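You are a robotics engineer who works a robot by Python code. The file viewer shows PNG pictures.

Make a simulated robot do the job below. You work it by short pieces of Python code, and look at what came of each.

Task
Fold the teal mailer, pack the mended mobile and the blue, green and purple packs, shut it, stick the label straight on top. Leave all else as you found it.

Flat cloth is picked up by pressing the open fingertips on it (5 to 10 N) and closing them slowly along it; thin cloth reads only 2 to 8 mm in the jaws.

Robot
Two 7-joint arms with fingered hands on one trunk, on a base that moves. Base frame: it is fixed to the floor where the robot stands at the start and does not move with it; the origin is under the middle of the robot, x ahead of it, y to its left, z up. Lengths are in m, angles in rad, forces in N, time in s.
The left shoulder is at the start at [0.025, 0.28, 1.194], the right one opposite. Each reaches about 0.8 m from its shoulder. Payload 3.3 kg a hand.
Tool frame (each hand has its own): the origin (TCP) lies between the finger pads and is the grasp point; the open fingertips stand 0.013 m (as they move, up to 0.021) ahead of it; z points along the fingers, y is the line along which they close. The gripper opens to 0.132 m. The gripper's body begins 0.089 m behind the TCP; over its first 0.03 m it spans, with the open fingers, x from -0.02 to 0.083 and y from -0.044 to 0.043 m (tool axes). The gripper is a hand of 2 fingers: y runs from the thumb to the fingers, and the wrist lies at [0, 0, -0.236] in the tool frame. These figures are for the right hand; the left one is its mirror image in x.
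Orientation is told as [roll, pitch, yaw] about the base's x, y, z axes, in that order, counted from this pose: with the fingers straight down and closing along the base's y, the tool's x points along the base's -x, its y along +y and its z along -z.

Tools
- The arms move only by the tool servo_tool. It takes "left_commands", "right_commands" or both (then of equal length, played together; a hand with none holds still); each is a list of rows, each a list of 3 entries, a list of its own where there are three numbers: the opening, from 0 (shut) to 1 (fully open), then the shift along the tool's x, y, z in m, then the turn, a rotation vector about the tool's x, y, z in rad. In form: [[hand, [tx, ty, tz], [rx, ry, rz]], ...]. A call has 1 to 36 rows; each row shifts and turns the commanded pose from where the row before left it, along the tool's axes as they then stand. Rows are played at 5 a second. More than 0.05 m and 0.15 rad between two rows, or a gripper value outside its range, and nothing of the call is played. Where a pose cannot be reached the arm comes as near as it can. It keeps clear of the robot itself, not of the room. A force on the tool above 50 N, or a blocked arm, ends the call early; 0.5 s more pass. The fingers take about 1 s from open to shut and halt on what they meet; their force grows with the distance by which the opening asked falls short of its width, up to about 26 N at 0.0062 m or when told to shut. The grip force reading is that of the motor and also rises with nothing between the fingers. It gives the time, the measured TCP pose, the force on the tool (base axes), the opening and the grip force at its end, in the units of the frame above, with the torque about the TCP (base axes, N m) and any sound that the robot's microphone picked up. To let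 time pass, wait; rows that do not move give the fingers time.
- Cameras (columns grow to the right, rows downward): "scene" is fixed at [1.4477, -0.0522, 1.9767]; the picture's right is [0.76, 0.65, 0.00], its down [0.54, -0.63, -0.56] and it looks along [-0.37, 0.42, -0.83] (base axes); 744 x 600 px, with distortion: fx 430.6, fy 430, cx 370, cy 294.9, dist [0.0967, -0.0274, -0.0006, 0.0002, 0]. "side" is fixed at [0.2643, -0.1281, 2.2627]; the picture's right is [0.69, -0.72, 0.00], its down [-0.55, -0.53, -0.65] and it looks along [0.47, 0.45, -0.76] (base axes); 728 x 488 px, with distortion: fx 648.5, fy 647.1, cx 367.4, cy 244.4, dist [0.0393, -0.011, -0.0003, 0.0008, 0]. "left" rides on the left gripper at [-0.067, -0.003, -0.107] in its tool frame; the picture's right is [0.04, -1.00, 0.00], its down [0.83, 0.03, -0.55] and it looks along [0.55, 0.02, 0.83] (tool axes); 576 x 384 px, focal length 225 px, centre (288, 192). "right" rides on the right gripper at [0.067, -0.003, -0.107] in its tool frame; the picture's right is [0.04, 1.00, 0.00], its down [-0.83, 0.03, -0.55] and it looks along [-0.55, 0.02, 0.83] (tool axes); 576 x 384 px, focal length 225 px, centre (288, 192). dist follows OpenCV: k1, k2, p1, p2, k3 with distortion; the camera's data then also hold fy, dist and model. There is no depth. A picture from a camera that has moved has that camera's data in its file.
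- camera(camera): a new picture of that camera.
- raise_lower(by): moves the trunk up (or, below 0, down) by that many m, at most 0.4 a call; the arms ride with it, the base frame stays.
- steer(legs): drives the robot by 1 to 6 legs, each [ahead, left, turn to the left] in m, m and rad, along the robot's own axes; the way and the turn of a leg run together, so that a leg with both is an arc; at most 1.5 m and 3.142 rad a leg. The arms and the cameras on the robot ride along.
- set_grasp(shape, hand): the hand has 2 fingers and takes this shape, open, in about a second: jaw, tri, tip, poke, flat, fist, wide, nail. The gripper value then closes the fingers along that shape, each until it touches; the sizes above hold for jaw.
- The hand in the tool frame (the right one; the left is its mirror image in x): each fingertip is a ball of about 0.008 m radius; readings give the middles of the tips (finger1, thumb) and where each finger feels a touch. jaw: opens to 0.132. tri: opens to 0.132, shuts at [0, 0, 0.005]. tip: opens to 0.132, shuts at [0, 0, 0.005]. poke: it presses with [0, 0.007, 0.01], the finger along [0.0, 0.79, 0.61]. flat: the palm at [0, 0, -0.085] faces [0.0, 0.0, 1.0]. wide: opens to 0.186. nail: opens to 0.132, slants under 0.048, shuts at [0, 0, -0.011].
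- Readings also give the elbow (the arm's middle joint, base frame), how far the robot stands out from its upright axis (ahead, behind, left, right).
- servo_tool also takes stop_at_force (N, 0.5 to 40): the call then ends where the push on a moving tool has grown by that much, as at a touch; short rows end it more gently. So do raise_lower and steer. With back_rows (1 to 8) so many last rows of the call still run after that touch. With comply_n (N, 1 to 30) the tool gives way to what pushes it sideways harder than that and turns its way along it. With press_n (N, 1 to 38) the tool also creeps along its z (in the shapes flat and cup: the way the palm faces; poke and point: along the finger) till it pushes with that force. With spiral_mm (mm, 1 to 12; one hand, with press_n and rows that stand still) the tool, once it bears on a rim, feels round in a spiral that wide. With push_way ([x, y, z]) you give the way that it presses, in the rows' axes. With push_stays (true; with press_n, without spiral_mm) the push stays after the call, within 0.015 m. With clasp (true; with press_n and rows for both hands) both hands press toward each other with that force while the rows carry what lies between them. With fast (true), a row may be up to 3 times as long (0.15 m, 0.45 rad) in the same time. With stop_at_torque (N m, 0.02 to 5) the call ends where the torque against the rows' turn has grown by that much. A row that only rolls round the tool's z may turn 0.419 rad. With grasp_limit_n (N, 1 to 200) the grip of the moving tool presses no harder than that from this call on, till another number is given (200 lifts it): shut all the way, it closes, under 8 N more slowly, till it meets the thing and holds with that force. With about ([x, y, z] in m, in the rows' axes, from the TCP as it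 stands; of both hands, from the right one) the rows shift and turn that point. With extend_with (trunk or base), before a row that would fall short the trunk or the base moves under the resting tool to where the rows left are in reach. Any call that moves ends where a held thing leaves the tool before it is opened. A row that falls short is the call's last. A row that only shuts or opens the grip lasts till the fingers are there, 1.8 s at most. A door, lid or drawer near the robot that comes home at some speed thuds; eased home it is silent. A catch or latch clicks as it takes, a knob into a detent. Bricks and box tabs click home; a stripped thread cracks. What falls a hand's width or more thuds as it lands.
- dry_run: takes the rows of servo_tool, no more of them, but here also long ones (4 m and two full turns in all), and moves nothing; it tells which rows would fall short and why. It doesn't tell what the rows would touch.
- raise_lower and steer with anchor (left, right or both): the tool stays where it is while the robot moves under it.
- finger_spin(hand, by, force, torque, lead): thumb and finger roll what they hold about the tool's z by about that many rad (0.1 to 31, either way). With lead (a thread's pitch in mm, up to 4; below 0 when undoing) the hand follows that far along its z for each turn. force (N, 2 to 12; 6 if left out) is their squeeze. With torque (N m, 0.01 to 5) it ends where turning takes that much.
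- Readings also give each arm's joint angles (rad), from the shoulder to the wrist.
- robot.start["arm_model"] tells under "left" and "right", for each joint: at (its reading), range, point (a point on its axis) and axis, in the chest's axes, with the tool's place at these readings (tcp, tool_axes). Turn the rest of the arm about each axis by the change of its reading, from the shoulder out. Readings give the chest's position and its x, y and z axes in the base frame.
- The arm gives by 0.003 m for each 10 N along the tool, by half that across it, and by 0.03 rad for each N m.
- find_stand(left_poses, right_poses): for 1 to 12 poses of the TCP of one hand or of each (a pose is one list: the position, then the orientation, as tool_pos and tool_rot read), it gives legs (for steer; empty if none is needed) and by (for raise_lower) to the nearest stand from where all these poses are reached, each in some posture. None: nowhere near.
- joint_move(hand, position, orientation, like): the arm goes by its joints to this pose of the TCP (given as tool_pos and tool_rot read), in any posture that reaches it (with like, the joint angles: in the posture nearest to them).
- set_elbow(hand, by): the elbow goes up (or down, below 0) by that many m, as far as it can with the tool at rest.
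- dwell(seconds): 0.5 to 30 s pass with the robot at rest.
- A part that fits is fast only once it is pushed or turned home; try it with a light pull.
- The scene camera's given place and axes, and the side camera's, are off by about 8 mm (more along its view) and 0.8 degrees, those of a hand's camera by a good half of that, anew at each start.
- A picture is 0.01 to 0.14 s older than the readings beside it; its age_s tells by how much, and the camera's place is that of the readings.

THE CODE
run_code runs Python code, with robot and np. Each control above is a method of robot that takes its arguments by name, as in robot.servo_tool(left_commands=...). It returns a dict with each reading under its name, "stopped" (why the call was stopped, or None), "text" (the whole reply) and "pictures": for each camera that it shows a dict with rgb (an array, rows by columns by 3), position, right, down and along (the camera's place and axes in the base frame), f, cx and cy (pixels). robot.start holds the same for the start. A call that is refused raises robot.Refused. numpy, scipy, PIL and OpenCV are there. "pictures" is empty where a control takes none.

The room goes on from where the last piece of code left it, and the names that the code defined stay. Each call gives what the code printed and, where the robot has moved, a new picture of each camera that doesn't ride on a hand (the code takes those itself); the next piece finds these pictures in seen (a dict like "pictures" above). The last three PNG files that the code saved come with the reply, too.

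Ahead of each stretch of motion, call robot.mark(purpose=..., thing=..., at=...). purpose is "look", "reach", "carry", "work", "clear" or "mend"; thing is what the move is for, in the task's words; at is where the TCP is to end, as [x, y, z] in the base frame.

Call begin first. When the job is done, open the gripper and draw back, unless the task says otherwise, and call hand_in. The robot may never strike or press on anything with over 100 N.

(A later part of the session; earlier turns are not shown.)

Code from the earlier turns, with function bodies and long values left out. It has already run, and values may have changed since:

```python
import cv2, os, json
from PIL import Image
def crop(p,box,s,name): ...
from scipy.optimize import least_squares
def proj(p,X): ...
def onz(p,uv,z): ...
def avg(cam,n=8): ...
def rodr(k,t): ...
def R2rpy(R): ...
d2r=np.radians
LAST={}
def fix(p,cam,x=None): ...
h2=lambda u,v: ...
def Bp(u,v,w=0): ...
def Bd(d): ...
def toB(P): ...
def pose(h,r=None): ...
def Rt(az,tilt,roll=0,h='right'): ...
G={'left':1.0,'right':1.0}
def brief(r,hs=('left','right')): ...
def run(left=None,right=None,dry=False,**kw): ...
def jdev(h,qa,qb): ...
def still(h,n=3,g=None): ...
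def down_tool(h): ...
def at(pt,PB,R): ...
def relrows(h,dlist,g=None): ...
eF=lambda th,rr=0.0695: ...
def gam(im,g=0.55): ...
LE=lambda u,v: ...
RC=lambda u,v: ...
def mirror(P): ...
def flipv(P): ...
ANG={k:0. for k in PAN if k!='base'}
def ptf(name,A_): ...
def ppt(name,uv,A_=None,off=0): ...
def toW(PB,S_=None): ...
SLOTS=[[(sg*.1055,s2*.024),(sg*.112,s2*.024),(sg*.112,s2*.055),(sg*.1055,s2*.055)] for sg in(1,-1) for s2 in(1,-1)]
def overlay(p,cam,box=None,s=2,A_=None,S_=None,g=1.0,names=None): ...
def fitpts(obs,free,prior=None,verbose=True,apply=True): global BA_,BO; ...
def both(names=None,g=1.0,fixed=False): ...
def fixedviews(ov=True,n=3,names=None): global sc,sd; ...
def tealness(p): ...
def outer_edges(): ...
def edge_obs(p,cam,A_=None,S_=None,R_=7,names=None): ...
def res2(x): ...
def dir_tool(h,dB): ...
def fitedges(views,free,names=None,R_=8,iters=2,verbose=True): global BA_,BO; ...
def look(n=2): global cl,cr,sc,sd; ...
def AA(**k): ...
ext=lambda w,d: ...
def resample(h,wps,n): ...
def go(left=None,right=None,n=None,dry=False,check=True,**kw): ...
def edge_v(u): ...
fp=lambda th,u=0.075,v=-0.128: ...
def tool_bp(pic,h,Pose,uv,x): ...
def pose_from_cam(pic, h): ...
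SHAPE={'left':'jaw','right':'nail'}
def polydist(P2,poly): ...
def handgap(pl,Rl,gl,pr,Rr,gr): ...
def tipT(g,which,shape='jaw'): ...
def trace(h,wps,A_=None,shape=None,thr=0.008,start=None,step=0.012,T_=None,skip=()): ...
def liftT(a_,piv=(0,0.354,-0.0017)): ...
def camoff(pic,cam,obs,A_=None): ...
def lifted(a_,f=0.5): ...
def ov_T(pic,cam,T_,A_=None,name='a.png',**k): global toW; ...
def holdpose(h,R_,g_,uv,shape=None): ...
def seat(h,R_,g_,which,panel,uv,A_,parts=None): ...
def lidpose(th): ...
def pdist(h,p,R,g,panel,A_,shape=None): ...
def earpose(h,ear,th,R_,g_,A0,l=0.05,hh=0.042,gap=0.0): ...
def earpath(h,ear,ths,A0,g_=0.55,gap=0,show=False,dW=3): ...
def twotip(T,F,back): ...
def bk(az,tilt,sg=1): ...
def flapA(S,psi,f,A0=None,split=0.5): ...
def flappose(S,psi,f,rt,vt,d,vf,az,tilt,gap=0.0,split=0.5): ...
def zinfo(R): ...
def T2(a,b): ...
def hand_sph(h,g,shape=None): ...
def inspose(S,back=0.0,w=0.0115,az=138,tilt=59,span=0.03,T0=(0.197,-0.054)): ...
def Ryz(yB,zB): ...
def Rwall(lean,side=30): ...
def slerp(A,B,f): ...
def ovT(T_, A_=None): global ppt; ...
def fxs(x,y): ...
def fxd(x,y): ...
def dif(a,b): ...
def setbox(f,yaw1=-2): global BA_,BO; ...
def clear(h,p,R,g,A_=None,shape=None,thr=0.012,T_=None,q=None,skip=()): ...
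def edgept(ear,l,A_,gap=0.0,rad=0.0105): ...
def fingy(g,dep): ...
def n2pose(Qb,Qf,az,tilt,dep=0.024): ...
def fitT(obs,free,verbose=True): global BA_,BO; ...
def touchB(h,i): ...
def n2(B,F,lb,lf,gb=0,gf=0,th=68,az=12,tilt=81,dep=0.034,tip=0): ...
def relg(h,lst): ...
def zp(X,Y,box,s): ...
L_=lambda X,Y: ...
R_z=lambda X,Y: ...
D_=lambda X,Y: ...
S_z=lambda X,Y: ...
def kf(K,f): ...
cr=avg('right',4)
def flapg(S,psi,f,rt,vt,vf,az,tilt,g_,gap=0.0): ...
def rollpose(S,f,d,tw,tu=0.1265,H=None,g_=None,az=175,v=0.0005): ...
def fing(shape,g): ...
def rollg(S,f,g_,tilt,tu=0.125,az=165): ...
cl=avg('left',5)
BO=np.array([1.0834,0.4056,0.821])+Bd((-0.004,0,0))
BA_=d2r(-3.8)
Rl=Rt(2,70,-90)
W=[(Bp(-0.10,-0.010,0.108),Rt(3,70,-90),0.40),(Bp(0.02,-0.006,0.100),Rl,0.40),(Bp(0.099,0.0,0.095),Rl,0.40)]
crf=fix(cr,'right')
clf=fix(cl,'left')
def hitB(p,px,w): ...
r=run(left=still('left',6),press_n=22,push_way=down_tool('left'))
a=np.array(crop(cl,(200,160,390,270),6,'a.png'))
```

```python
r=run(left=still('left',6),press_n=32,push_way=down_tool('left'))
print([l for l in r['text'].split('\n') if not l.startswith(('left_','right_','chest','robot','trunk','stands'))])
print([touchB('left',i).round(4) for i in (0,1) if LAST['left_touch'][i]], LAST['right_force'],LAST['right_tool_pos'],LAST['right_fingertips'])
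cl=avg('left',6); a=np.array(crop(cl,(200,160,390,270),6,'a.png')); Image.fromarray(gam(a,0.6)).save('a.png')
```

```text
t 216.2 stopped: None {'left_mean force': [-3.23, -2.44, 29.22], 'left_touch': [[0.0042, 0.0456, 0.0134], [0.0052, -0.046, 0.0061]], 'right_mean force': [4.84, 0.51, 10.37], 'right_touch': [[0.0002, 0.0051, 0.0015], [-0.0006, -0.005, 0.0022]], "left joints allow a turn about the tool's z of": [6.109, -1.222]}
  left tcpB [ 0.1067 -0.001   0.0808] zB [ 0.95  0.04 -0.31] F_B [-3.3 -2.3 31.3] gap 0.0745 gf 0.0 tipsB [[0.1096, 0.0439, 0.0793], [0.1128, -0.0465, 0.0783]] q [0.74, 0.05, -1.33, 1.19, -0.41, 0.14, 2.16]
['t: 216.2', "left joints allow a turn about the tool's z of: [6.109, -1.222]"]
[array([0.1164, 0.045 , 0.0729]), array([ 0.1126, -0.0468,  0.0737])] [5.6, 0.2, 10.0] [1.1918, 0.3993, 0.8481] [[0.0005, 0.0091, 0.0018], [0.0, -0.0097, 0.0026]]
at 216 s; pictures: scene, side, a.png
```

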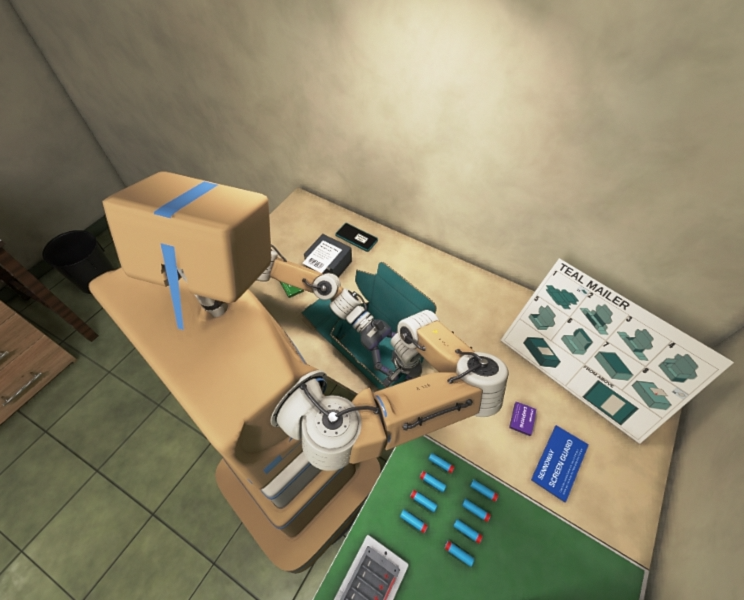

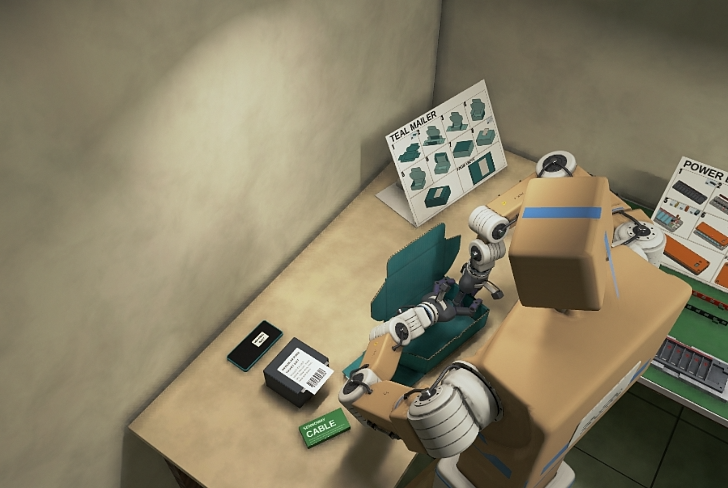

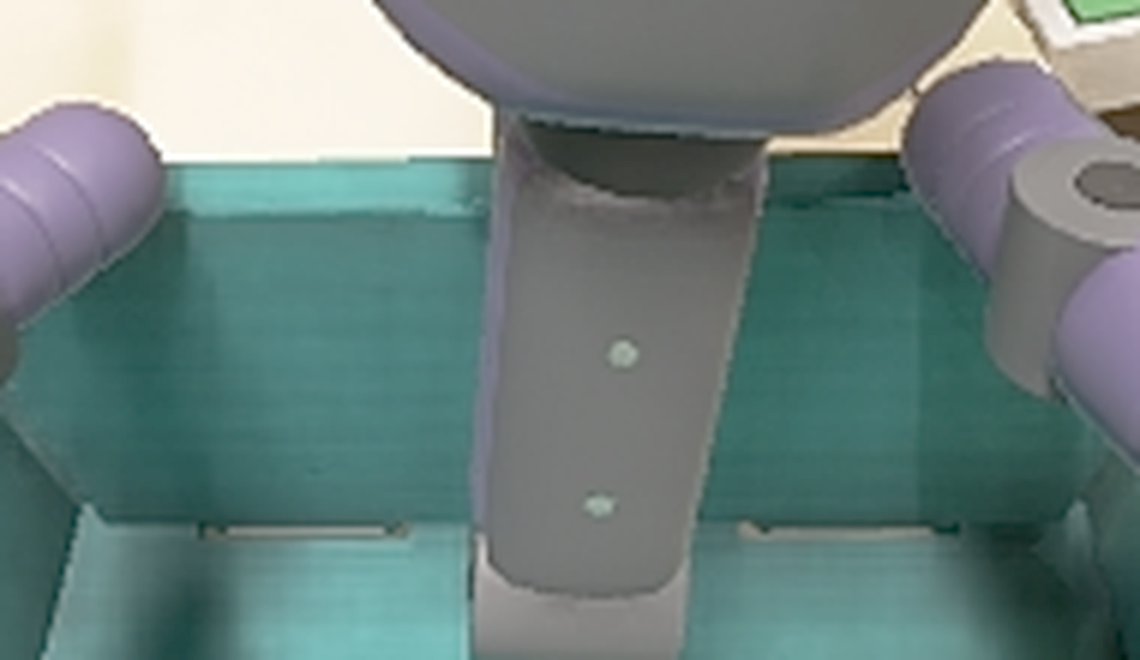

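```python
print(SLOTS)
V=look(8)
a=np.array(crop(cl,(225,232,375,262),9,'a.png')); a2=cv2.resize(cl['rgb'][232:262,225:375],None,fx=9,fy=9,interpolation=cv2.INTER_NEAREST); Image.fromarray(gam(np.vstack([a,a2]),0.6)).save('a.png')
print(cl['rgb'][242:254,243:258].mean(1).round(0)); print(cl['rgb'][242:254,332:345].mean(1).round(0)); print(cl['rgb'][242:254,271:277].mean(1).round(0))
Image.fromarray(overlay(cr,'right',names=[])).save('hr.png'); fixedviews(True)
```

```text
[[(0.1055, 0.024), (0.112, 0.024), (0.112, 0.055), (0.1055, 0.055)], [(0.1055, -0.024), (0.112, -0.024), (0.112, -0.055), (0.1055, -0.055)], [(-0.1055, 0.024), (-0.112, 0.024), (-0.112, 0.055), (-0.1055, 0.055)], [(-0.1055, -0.024), (-0.112, -0.024), (-0.112, -0.055), (-0.1055, -0.055)]]
[[ 28.  64.  61.]
 [ 27.  62.  59.]
 [ 27.  60.  57.]
 [ 26.  57.  55.]
 [ 25.  51.  49.]
 [ 29.  48.  44.]
 [ 91. 104.  98.]
 [ 55.  74.  68.]
 [ 71. 104. 101.]
 [ 63. 107. 105.]
 [ 57. 104. 102.]
 [ 63. 111. 109.]]
[[22. 55. 50.]
 [24. 56. 52.]
 [23. 53. 50.]
 [21. 49. 46.]
 [20. 44. 41.]
 [20. 38. 33.]
 [63. 75. 69.]
 [73. 88. 81.]
 [53. 77. 72.]
 [52. 84. 80.]
 [48. 83. 80.]
 [54. 90. 87.]]
[[ 32.  70.  68.]
 [ 30.  69.  66.]
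 [ 31.  70.  67.]
 [ 30.  67.  65.]
 [ 28.  65.  62.]
 [ 46.  84.  82.]
 [ 59. 101.  99.]
 [ 64. 110. 107.]
 [ 56. 105. 102.]
 [ 61. 113. 110.]
 [ 62. 117. 114.]
 [ 64. 123. 120.]]
at 216 s; pictures: a.png, hr.png, fx.png
```

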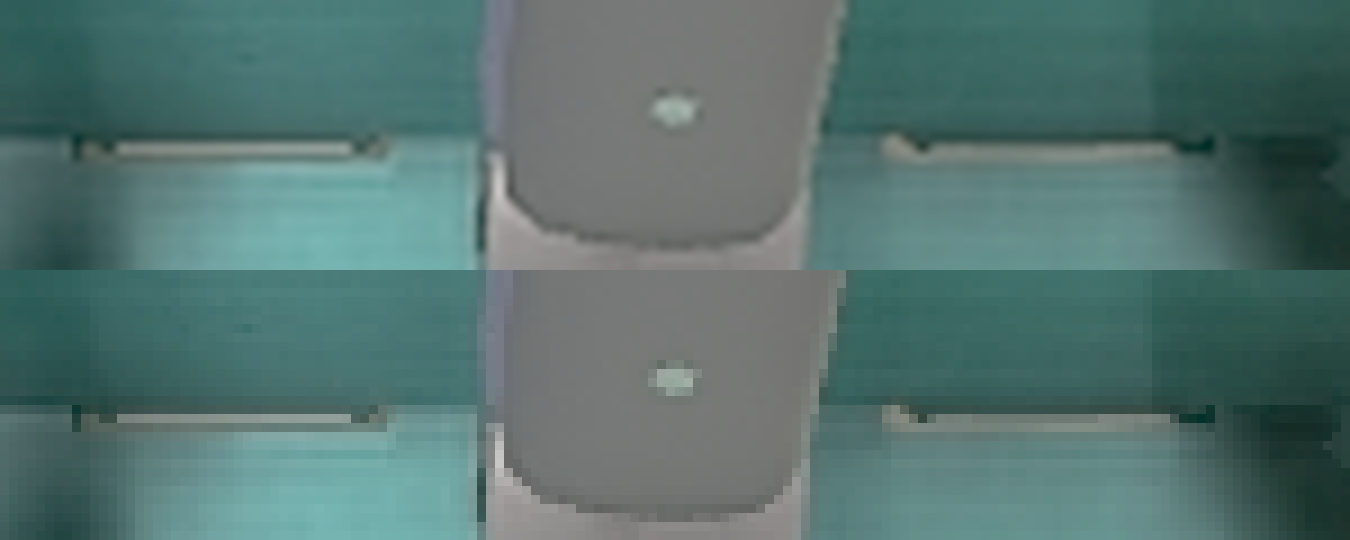

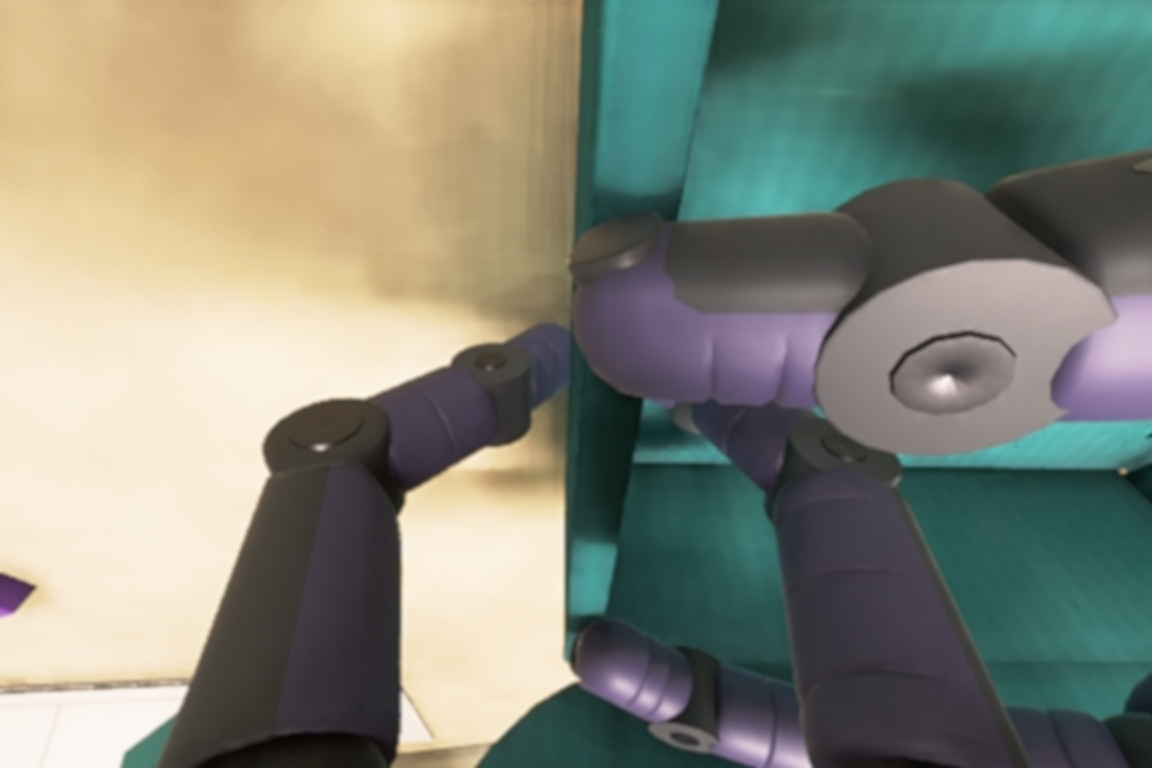

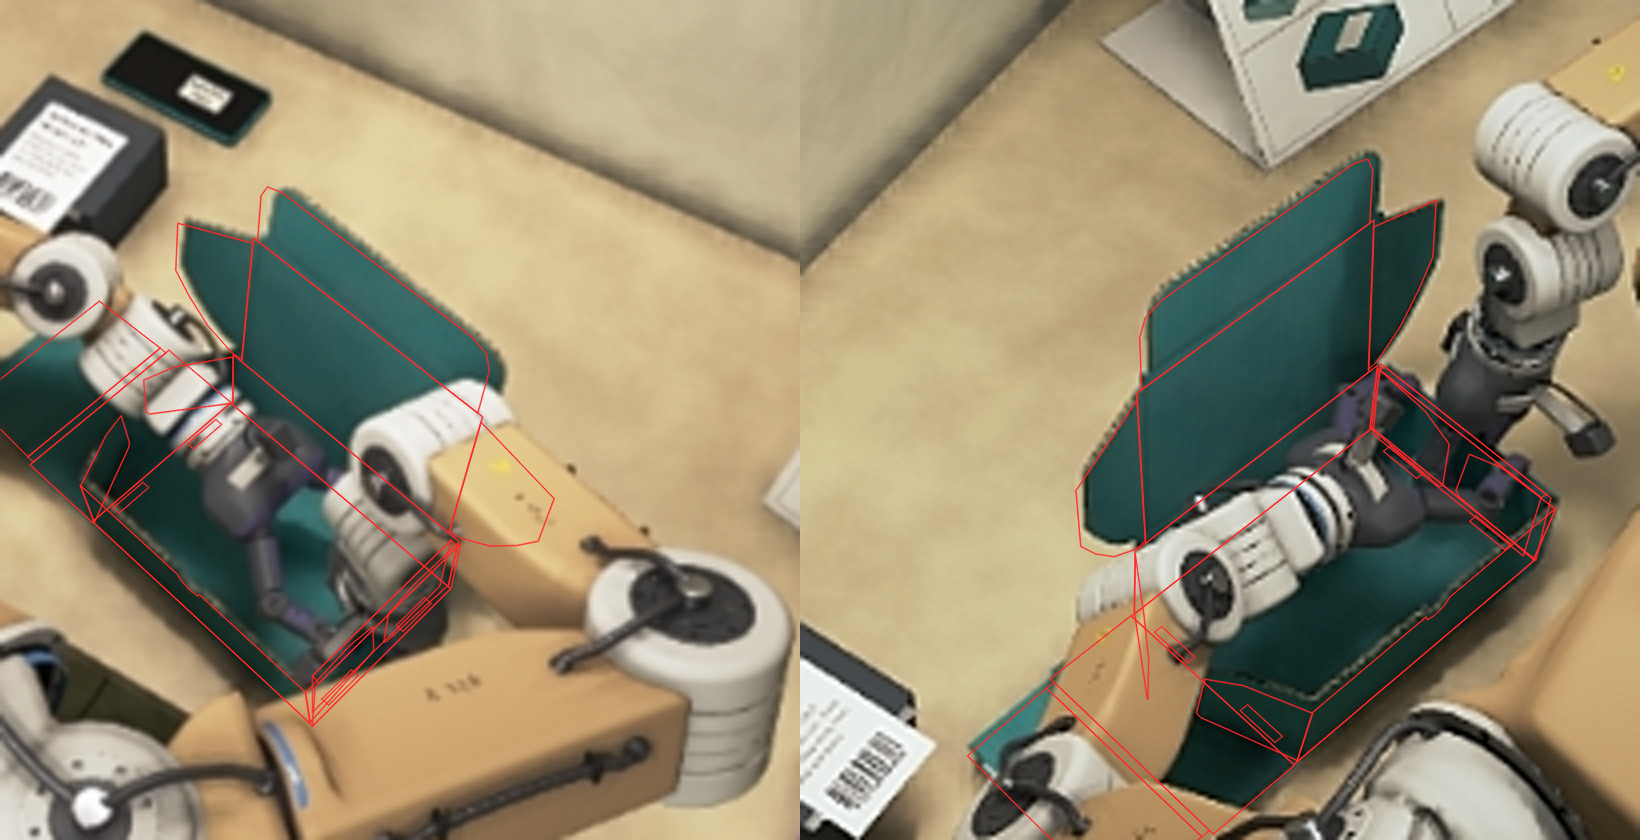

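```python
print(list(robot.start.keys())); print([k for k in LAST if k not in robot.start])
obs=[(sd,'side','F',(-0.112,-0.1435),fxd(1313,694)),(sd,'side','F',(0.112,-0.1435),fxd(1557,508)),(sd,'side','wL',(-0.166,0.208),fxd(1086,527)),(sd,'side','wR',(0.166,0.261),fxd(1443,200)),(sd,'side','lid',(0.103,0.289),fxd(1384,216)),
(sc,'scene','wL',(-0.166,0.261),fxs(186,217)),(sc,'scene','lid',(-0.103,0.289),fxs(268,236)),(sc,'scene','base',(0.1145,-0.074),fxs(313,725))]
sv=(BO.copy(),BA_,dict(ANG))
obs=obs[:-1]
_old=fitT
def fitroll(obs,free,piv=(0.1162,0,-0.0017)):
    def un(x):
        A_=dict(ANG); o=np.zeros(3); ro=0; ya=0; tp=0
        for k,val in zip(free,x):
            if k in'uvw': o['uvw'.index(k)]=val/1000
            elif k=='roll': ro=val
            elif k=='yaw': ya=val
            elif k=='tip': tp=val
            else: A_[k]+=val
        R=rodr(np.array([0,0,1.]),d2r(ya))@rodr(np.array([-1.,0,0]),d2r(tp))@rodr(np.array([0,1.,0]),d2r(ro)); pv=np.array(piv); return A_,(R,pv-R@pv+o)
    def res(x):
        A_,T_=un(x); return np.r_[np.concatenate([(proj(fix(p,cm),toW(ppt(n,uv,A_)@T_[0].T+T_[1]))[0]-px) for p,cm,n,uv,px in obs]),x*0.01]
    s_=least_squares(res,np.zeros(len(free)),loss='soft_l1'); print(dict(zip(free,s_.x.round(1))),np.abs(s_.fun[:2*len(obs)]).round(1)); return un(s_.x)
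A_,T_=fitroll(obs,['roll','u','B','F'])
print(LAST['left_torque'],LAST['right_torque'])
```

```text
['stopped', 'text', 't', 'left_tool_pos', 'left_tool_rot', 'left_force', 'left_torque', 'left_finger_gap', 'left_grasp_force', 'left_shape', 'left_fingertips', 'left_joint angles', 'left_elbow', 'right_tool_pos', 'right_tool_rot', 'right_force', 'right_torque', 'right_finger_gap', 'right_grasp_force', 'right_shape', 'right_fingertips', 'right_joint angles', 'right_elbow', 'trunk travel left (down, up)', 'robot x, y, heading', 'stands out', 'chest position', 'chest axes', 'pictures', 'arm_model']
['cut short', "right joints allow a turn about the tool's z of", "left joints allow a turn about the tool's z of", 'stopped in row 8 (left hand)', 'left_mean force', 'left_still pressing with', 'right_mean force', 'right_touch', 'stopped in row 9 (right hand)', 'stopped in row 6 (right hand)', 'left_touch', 'stopped in row 6 (left hand)', 'right_still pressing with', 'stopped in row 3 (right hand)']
{'roll': np.float64(3.3), 'u': np.float64(-2.9), 'B': np.float64(0.1), 'F': np.float64(1.1)} [0.3 0.8 0.5 0.7 0.3 0.2 0.2 0.8 0.1 1.  0.4 0.3 1.3 0.3]
[0.0, -0.24, 0.16] [0.0, -0.04, -0.02]
at 216 s; pictures: none, as the robot has not moved
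```

```python
robot.mark(purpose='mend',thing='teal mailer: re-seat the fingertips on the inner edge of the right wall',at=Bp(0.100,0,0.085).tolist())
pl,Rl_=pose('left')
ax=(Rl_.T@np.array([0,0,1.]))*d2r(-0.85)
rows=[[0.40,(Rl_.T@Bd((-0.002,0,0.004))).tolist(),ax.tolist()],[0.40,(Rl_.T@Bd((-0.0025,0,0.004))).tolist(),ax.tolist()]]
r=run(left=rows+still('left',1))
print([touchB('left',i).round(4) for i in (0,1) if r.get('left_touch') and r['left_touch'][i]], LAST['right_force'])
V=look(4); a=np.array(crop(cl,(200,160,390,270),6,'a.png')); Image.fromarray(gam(a,0.6)).save('a.png')
Image.fromarray(overlay(cr,'right',names=[])).save('hr.png'); fixedviews(True)
```

```text
t 217.2 stopped: None {'left_touch': [[0.0047, 0.047, 0.0134], [0.0051, -0.0485, 0.0112]], 'right_touch': [[0.0003, 0.0046, 0.0014], [-0.0001, -0.0041, 0.0025]], "left joints allow a turn about the tool's z of": [6.109, -1.222]}
  left tcpB [ 0.1014 -0.0008  0.0829] zB [ 0.95  0.01 -0.32] F_B [ 1.2 -2.1 16.6] gap 0.074 gf 0.1 tipsB [[0.1061, 0.0446, 0.0807], [0.1065, -0.0453, 0.0818]] q [0.75, 0.07, -1.33, 1.2, -0.44, 0.15, 2.17]
[array([0.112 , 0.0463, 0.0741]), array([ 0.1109, -0.0492,  0.0744])] [2.5, 0.1, 10.3]
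at 217 s; pictures: scene, side, a.png, hr.png, fx.png
```

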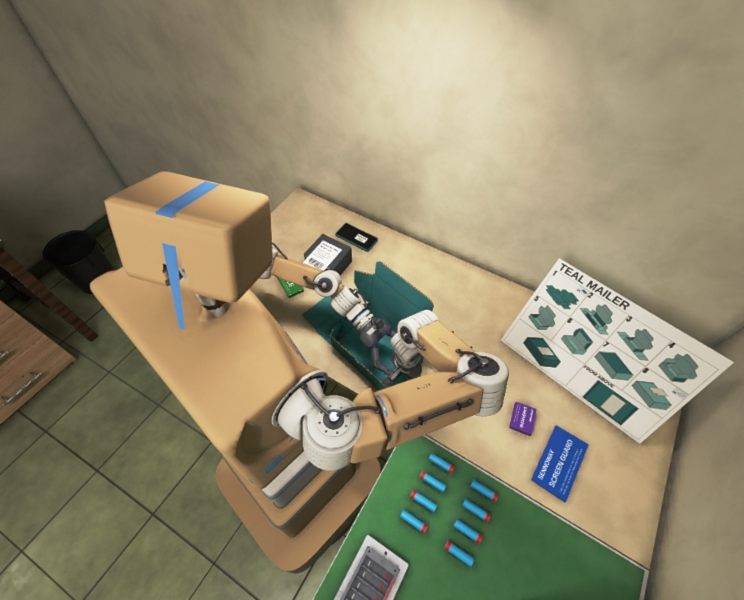

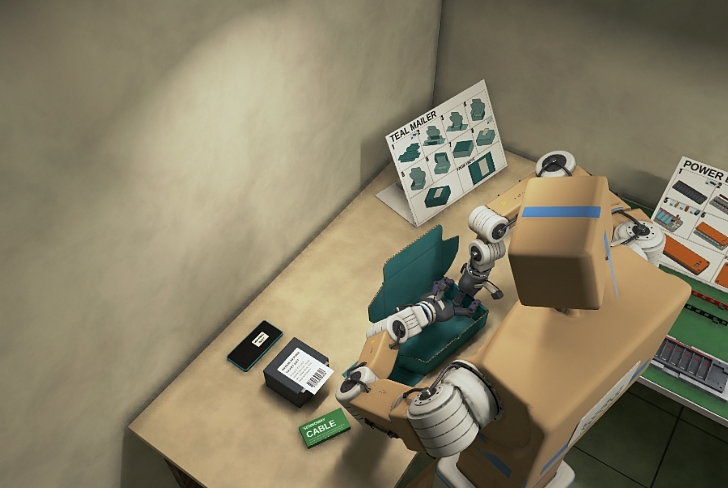

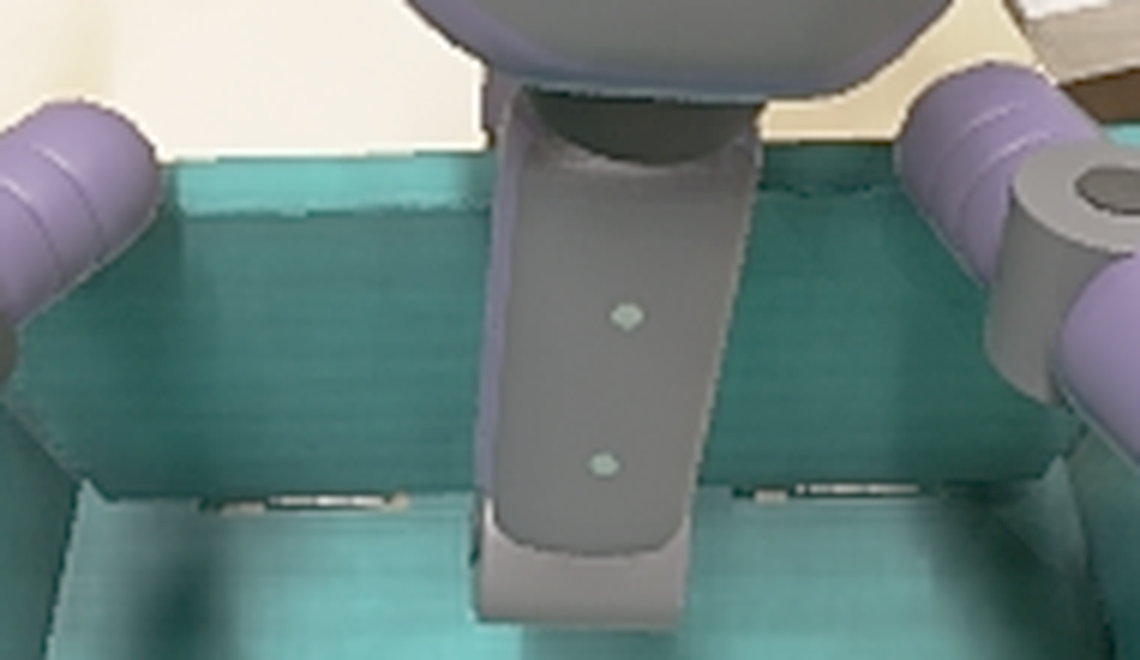

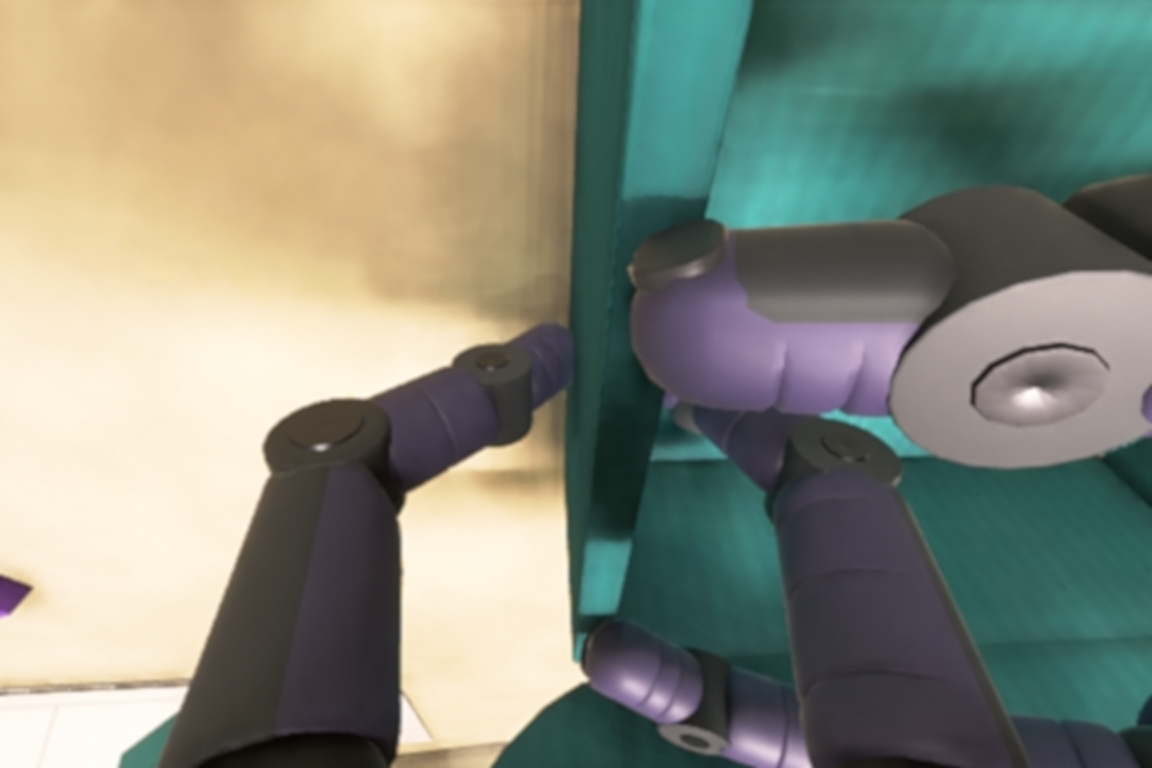

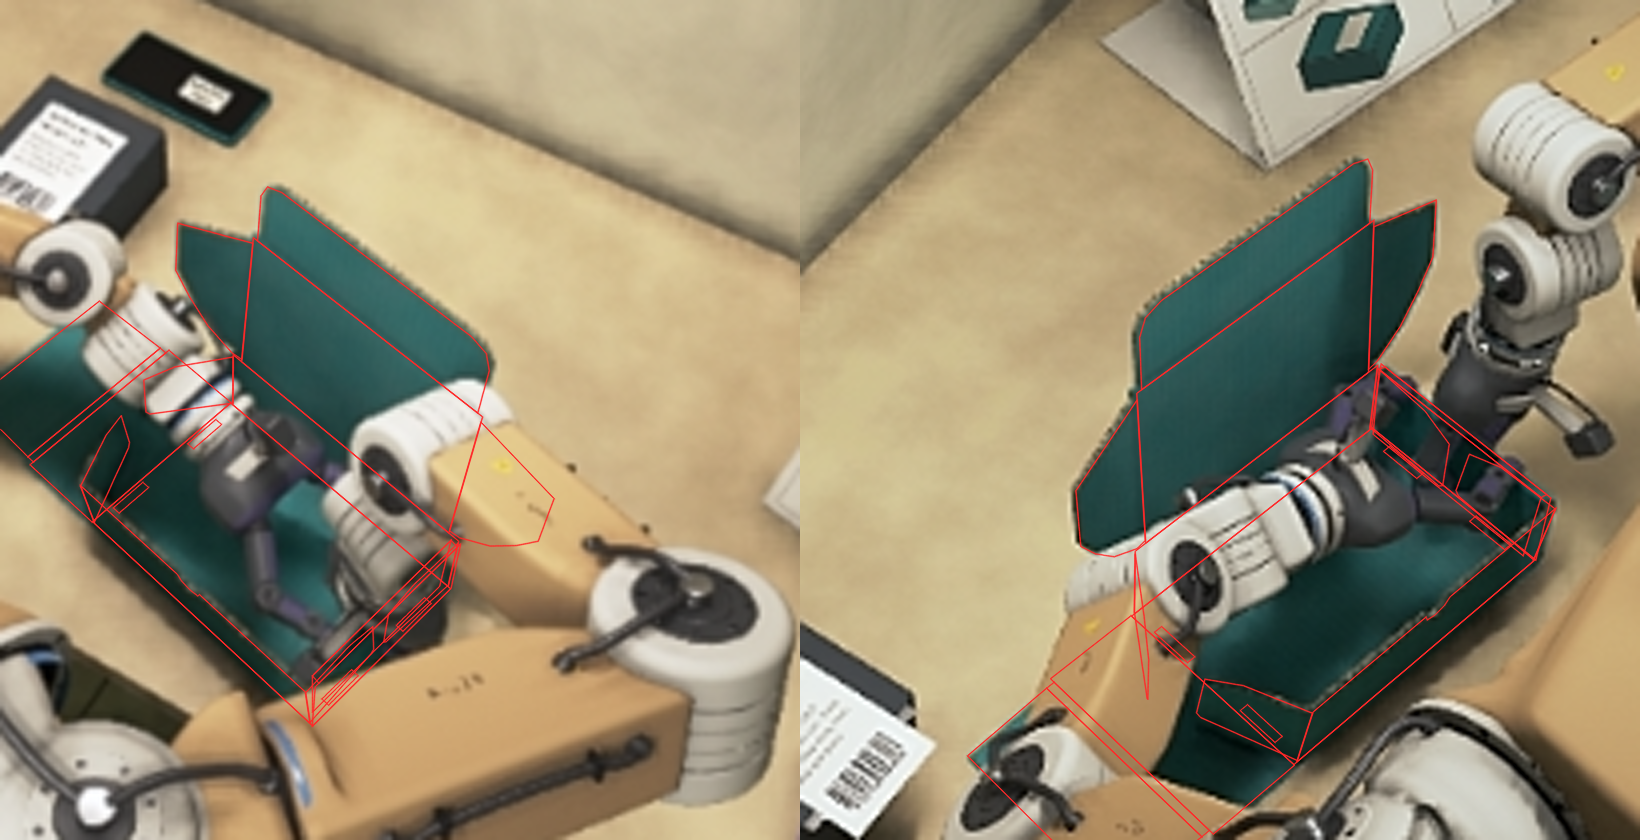

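```python
robot.mark(purpose='work',thing='teal mailer: press the right inner wall tabs into their slots',at=Bp(0.101,0,0.081).tolist())
def other(r): return [l for l in r['text'].split('\n')[1:] if not l.startswith(('left_','right_','chest','robot','trunk','stands','left joints','right joints'))]
r=run(left=still('left',5),press_n=27,push_stays=True,push_way=dir_tool('left',(-0.3,0,-1))); print(other(r))
r=run(right=still('right',5),grasp_limit_n=9); print(other(r))
print([touchB('left',i).round(4) for i in (0,1) if r.get('left_touch') and r['left_touch'][i]], LAST['left_force'])
rc=robot.camera(camera='left'); print(rc['text'][:400])
V=look(4); a=np.array(crop(cl,(200,160,390,270),6,'a.png')); Image.fromarray(gam(a,0.6)).save('a.png')
Image.fromarray(overlay(cr,'right',names=[])).save('hr.png'); fixedviews(True)
```

```text
t 218.3 stopped: None {'left_mean force': [1.56, -1.03, 24.55], 'left_still pressing with': 27, 'left_touch': [[0.0049, 0.0461, 0.0128], [0.0046, -0.0485, 0.0114]], 'right_mean force': [2.97, 0.48, 9.68], 'right_touch': [[0.0002, 0.0046, 0.0026], [0.0001, -0.0043, 0.002]], "left joints allow a turn about the tool's z of": [6.109, -1.396]}
  left tcpB [ 0.1009 -0.0003  0.0826] zB [ 0.95  0.   -0.31] F_B [ 1.3 -0.6 28.8] gap 0.074 gf 0.0 tipsB [[0.1057, 0.0444, 0.0802], [0.1062, -0.0453, 0.0814]] q [0.75, 0.06, -1.33, 1.17, -0.44, 0.18, 2.16]
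[]
t 219.8 stopped: None {'left_mean force': [1.9, -0.99, 27.87], 'left_still pressing with': 27, 'left_touch': [[0.0051, 0.046, 0.0126], [0.0048, -0.0484, 0.0117]], 'right_mean force': [1.75, 0.39, 8.75], 'right_touch': [[0.0, 0.004, 0.002], [0.0004, -0.0055, 0.0035]], "right joints allow a turn about the tool's z of": [1.745, -4.538], 'heard': 'click, click'}
  right tcpB [ 0.1094 -0.0001  0.026 ] zB [-0.06  0.12 -0.99] F_B [ 0.1 -0.3  6.7] gap 0.0135 gf 8.7 tipsB [[0.0995, 0.0005, 0.0245], [0.1218, 0.0004, 0.0215]] q [1.43, 0.48, -1.92, 1.9, -1.12, -0.36, 1.36]
['heard: click, click']
[array([0.1107, 0.0447, 0.0733]), array([ 0.1104, -0.0497,  0.0738])] [2.3, -0.5, 28.1]
taken
at 220 s; pictures: scene, side, a.png, hr.png, fx.png
```

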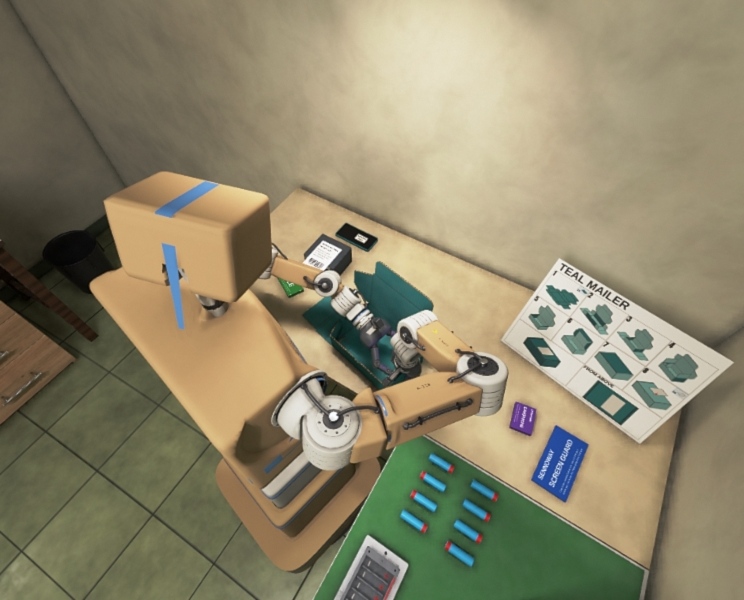

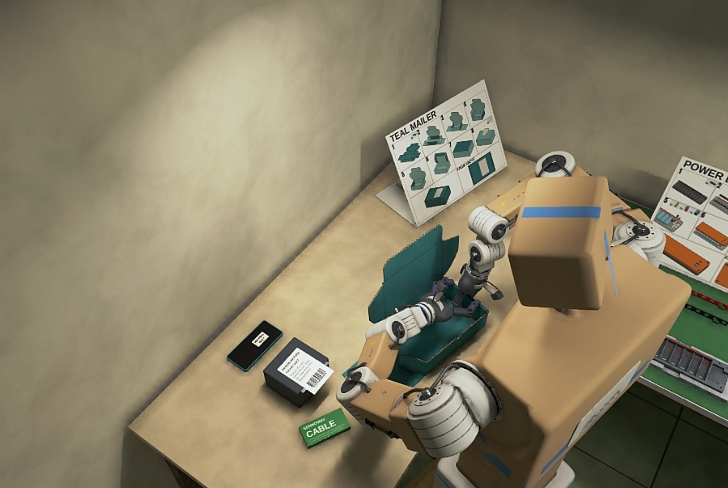

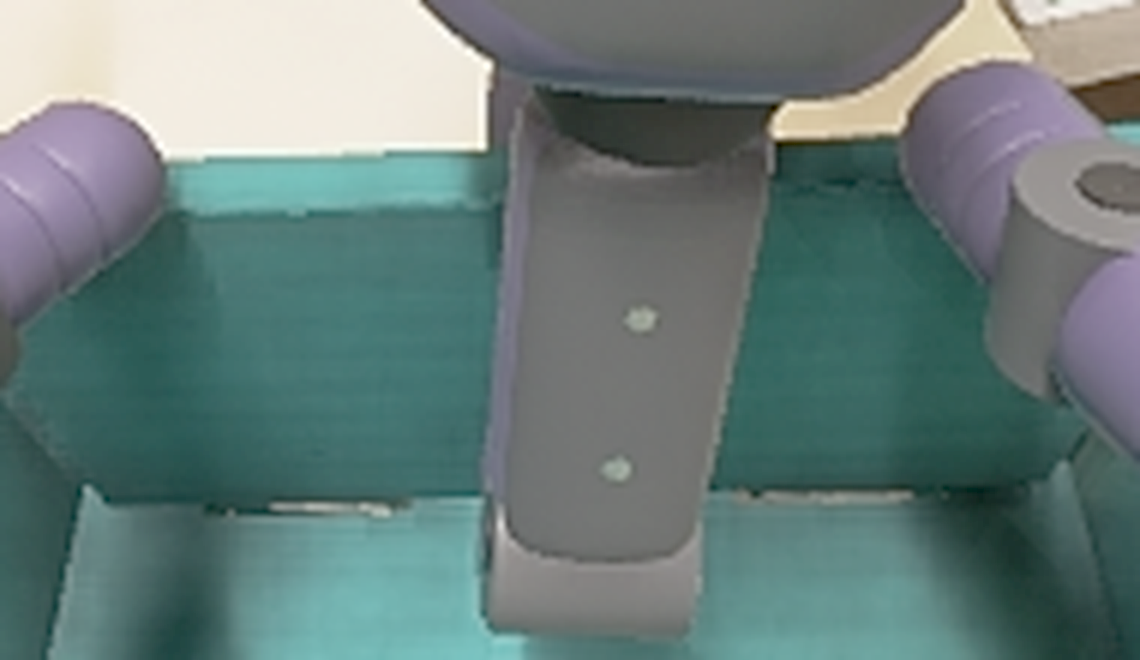

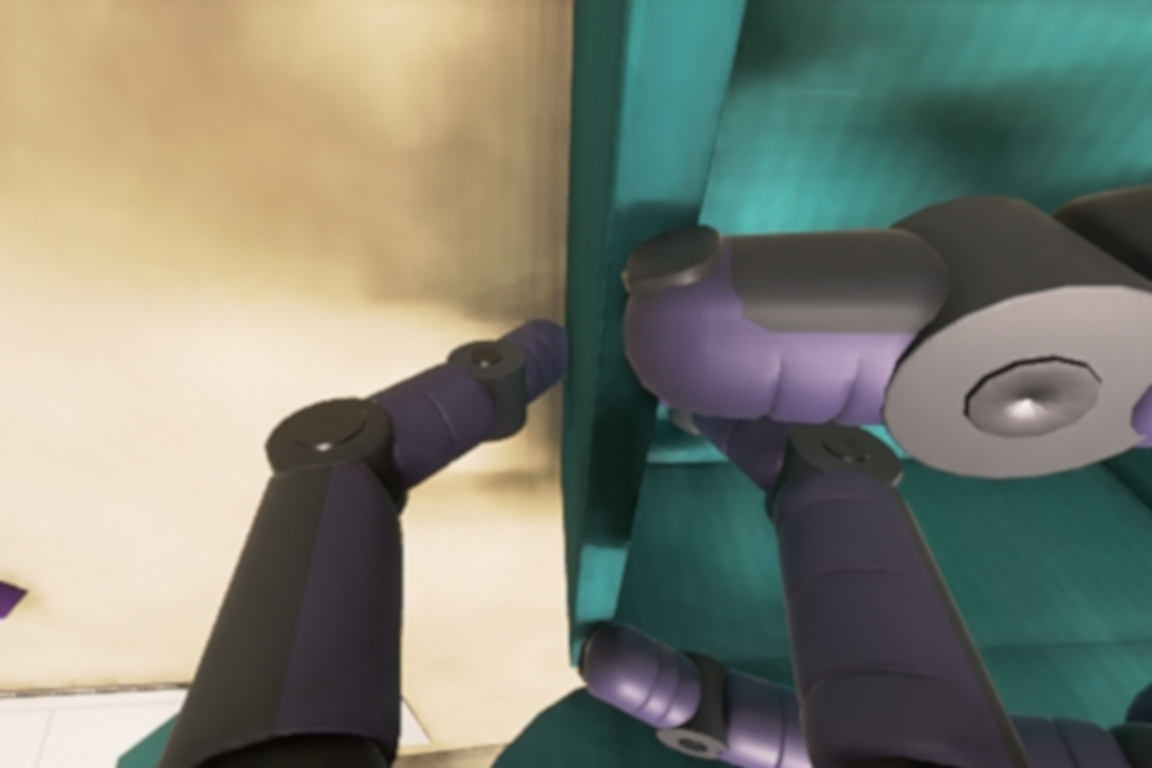

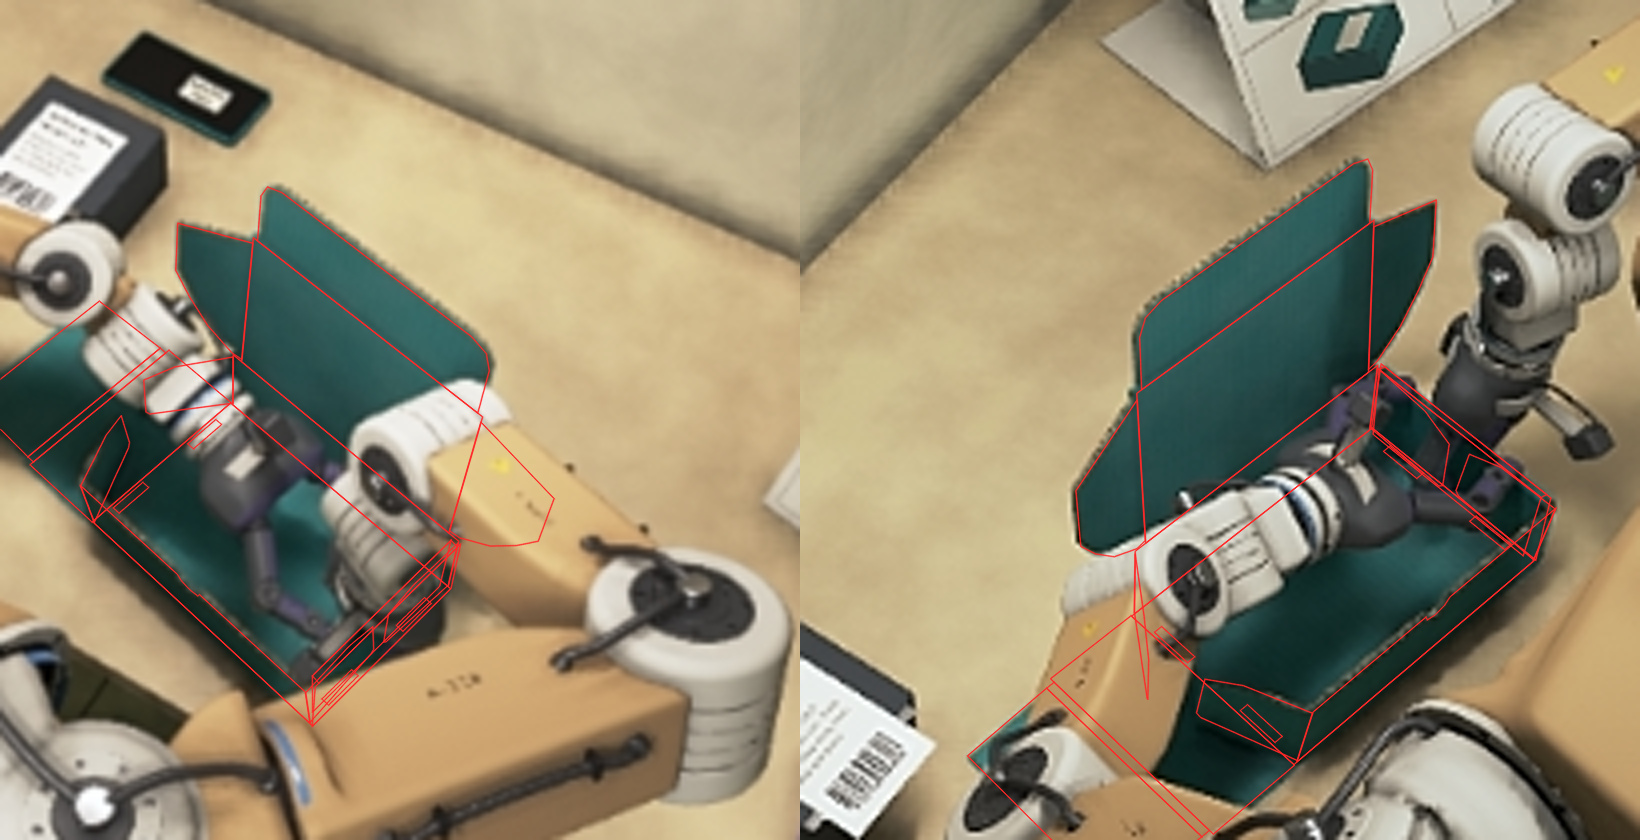

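```python
WIDE={'left':True,'right':False}; SHAPE['left']='jaw'; G['left']=0.40*0.093/0.066
def gconv(h,rows): return [[x[0]*(0.066/0.093 if WIDE[h] else 1),x[1],x[2]] for x in rows]
def run(left=None,right=None,dry=False,**kw):
    if left and right:
        n=max(len(left),len(right))
        left=left+[[left[-1][0],[0,0,0],[0,0,0]]]*(n-len(left)); right=right+[[right[-1][0],[0,0,0],[0,0,0]]]*(n-len(right))
    a_={}
    if left: a_['left_commands']=gconv('left',left)
    if right: a_['right_commands']=gconv('right',right)
    if dry:
        r=robot.dry_run(**a_); print('DRY',len(left or right),r['text']); return r
    r=robot.servo_tool(**a_,**kw)
    if left: G['left']=left[-1][0]
    if right: G['right']=right[-1][0]
    for h in('left','right'): LAST[h+'_touch']=None
    brief(r,[h for h,x in(('left',left),('right',right)) if x]); return r
ANG.update(B=87,F=85,oR=90,sR=90,iR=90,eFR=90,eBR=90,eBL=55,eFL=67)
gL=G['left']; Re=Rt(2,55,-90); CMD=np.array([0,0,0.009])  # commanded pose lies this far under the measured one
W=[(Bp(0.092,-0.002,0.100)+CMD,Rt(1,71,-90),gL),(Bp(0.0,-0.008,0.106)+CMD,Rt(3,68,-90),0.45),(Bp(-0.10,-0.008,0.104)+CMD,Rt(3,61,-90),0.36),(Bp(-0.158,-0.005,0.095)+CMD,Re,0.36),(Bp(-0.176,-0.003,0.065)+CMD,Re,0.36),(Bp(-0.174,-0.002,0.042)+CMD,Re,0.36)]
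trace('left',[(p-CMD,R,g) for p,R,g in W],thr=0.012)
for u_ in (-0.15,-0.12,-0.10,-0.076): print(u_,clear('left',Bp(u_,-0.002,0.038),Re,0.36,thr=0.012,skip=('eFL','eBL')))
```

```text
left n 29 margin 0.49 err 0.0 {'ftip-sR': (9, 0), 'ttip-sR': (9, 0), 'ftip-iR': (10, 0), 'ttip-iR': (9, 0), 'ftip-eBL': (12, 28)}
-0.15 {}
-0.12 {}
-0.1 {}
-0.076 {}
at 220 s; pictures: none, as the robot has not moved
```

```python
robot.mark(purpose='reach',thing='teal mailer: left ears',at=Bp(-0.174,-0.002,0.042).tolist())
pl,Rl_=pose('left'); pre=relrows('left',[(0,0,0.010),(0,0,0.024)])
W=[(Bp(0.085,-0.002,0.102),Rt(1,71,-90),gL),(Bp(0.0,-0.008,0.106),Rt(3,68,-90),0.45),(Bp(-0.10,-0.008,0.104),Rt(3,61,-90),0.36),(Bp(-0.158,-0.005,0.095),Re,0.36),(Bp(-0.177,-0.003,0.067),Re,0.36),(Bp(-0.175,-0.002,0.042),Re,0.36)]
def resample_from(h,start,wps,n=None):
    sv_=(LAST[h+'_tool_pos'],LAST[h+'_tool_rot'],G[h])
    LAST[h+'_tool_pos']=list(start[0]); LAST[h+'_tool_rot']=list(R2rpy(start[1])); G[h]=start[2]
    try:
        N=max(int(np.ceil(resample(h,wps,None)+1.15)),n or 1); return resample(h,wps,N)
    finally: LAST[h+'_tool_pos'],LAST[h+'_tool_rot'],G[h]=sv_
rows=pre+resample_from('left',(pl+[0,0,0.024-0.015],Rl_,gL),W)
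# keep opening steps either zero or large enough
def gsteps(rows,g0,mn=0.03):
    out=[]; cur=g0; gend=rows[-1][0]
    for i,x in enumerate(rows):
        if abs(x[0]-cur)>=mn: cur=x[0] if abs(gend-x[0])>=mn or x[0]==gend else gend
        out.append([cur,x[1],x[2]])
    return out
rows=gsteps(rows,gL); print([round(x[0],3) for x in rows])
r=run(left=rows)
V=look(3); both(); fixedviews(True); print(LAST['right_force'],LAST['right_finger_gap'],LAST['right_fingertips'])
```

```text
[0.564, 0.564, 0.564, 0.511, 0.463, 0.426, 0.393, 0.36, 0.36, 0.36, 0.36, 0.36]
t 223.2 stopped: None {'right_touch': [[0.0, 0.0045, 0.0023], [-0.0003, -0.0046, 0.0039]], "left joints allow a turn about the tool's z of": [5.585, -0.873]}
  left tcpB [-0.1784 -0.0021  0.0513] zB [ 0.8   0.03 -0.6 ] F_B [ 0.5 -1.  -1.2] gap 0.048 gf 0.0 tipsB [[-0.1749, 0.0295, 0.0483], [-0.1738, -0.0344, 0.0493]] q [0.77, 0.81, -1.26, 1.72, -0.7, 0.15, 2.22]
[2.7, -0.7, 5.8] 0.0114 [[0.0001, 0.0099, 0.0028], [0.001, -0.011, 0.0039]]
at 223 s; pictures: scene, side, hl.png, hr.png, fx.png
```

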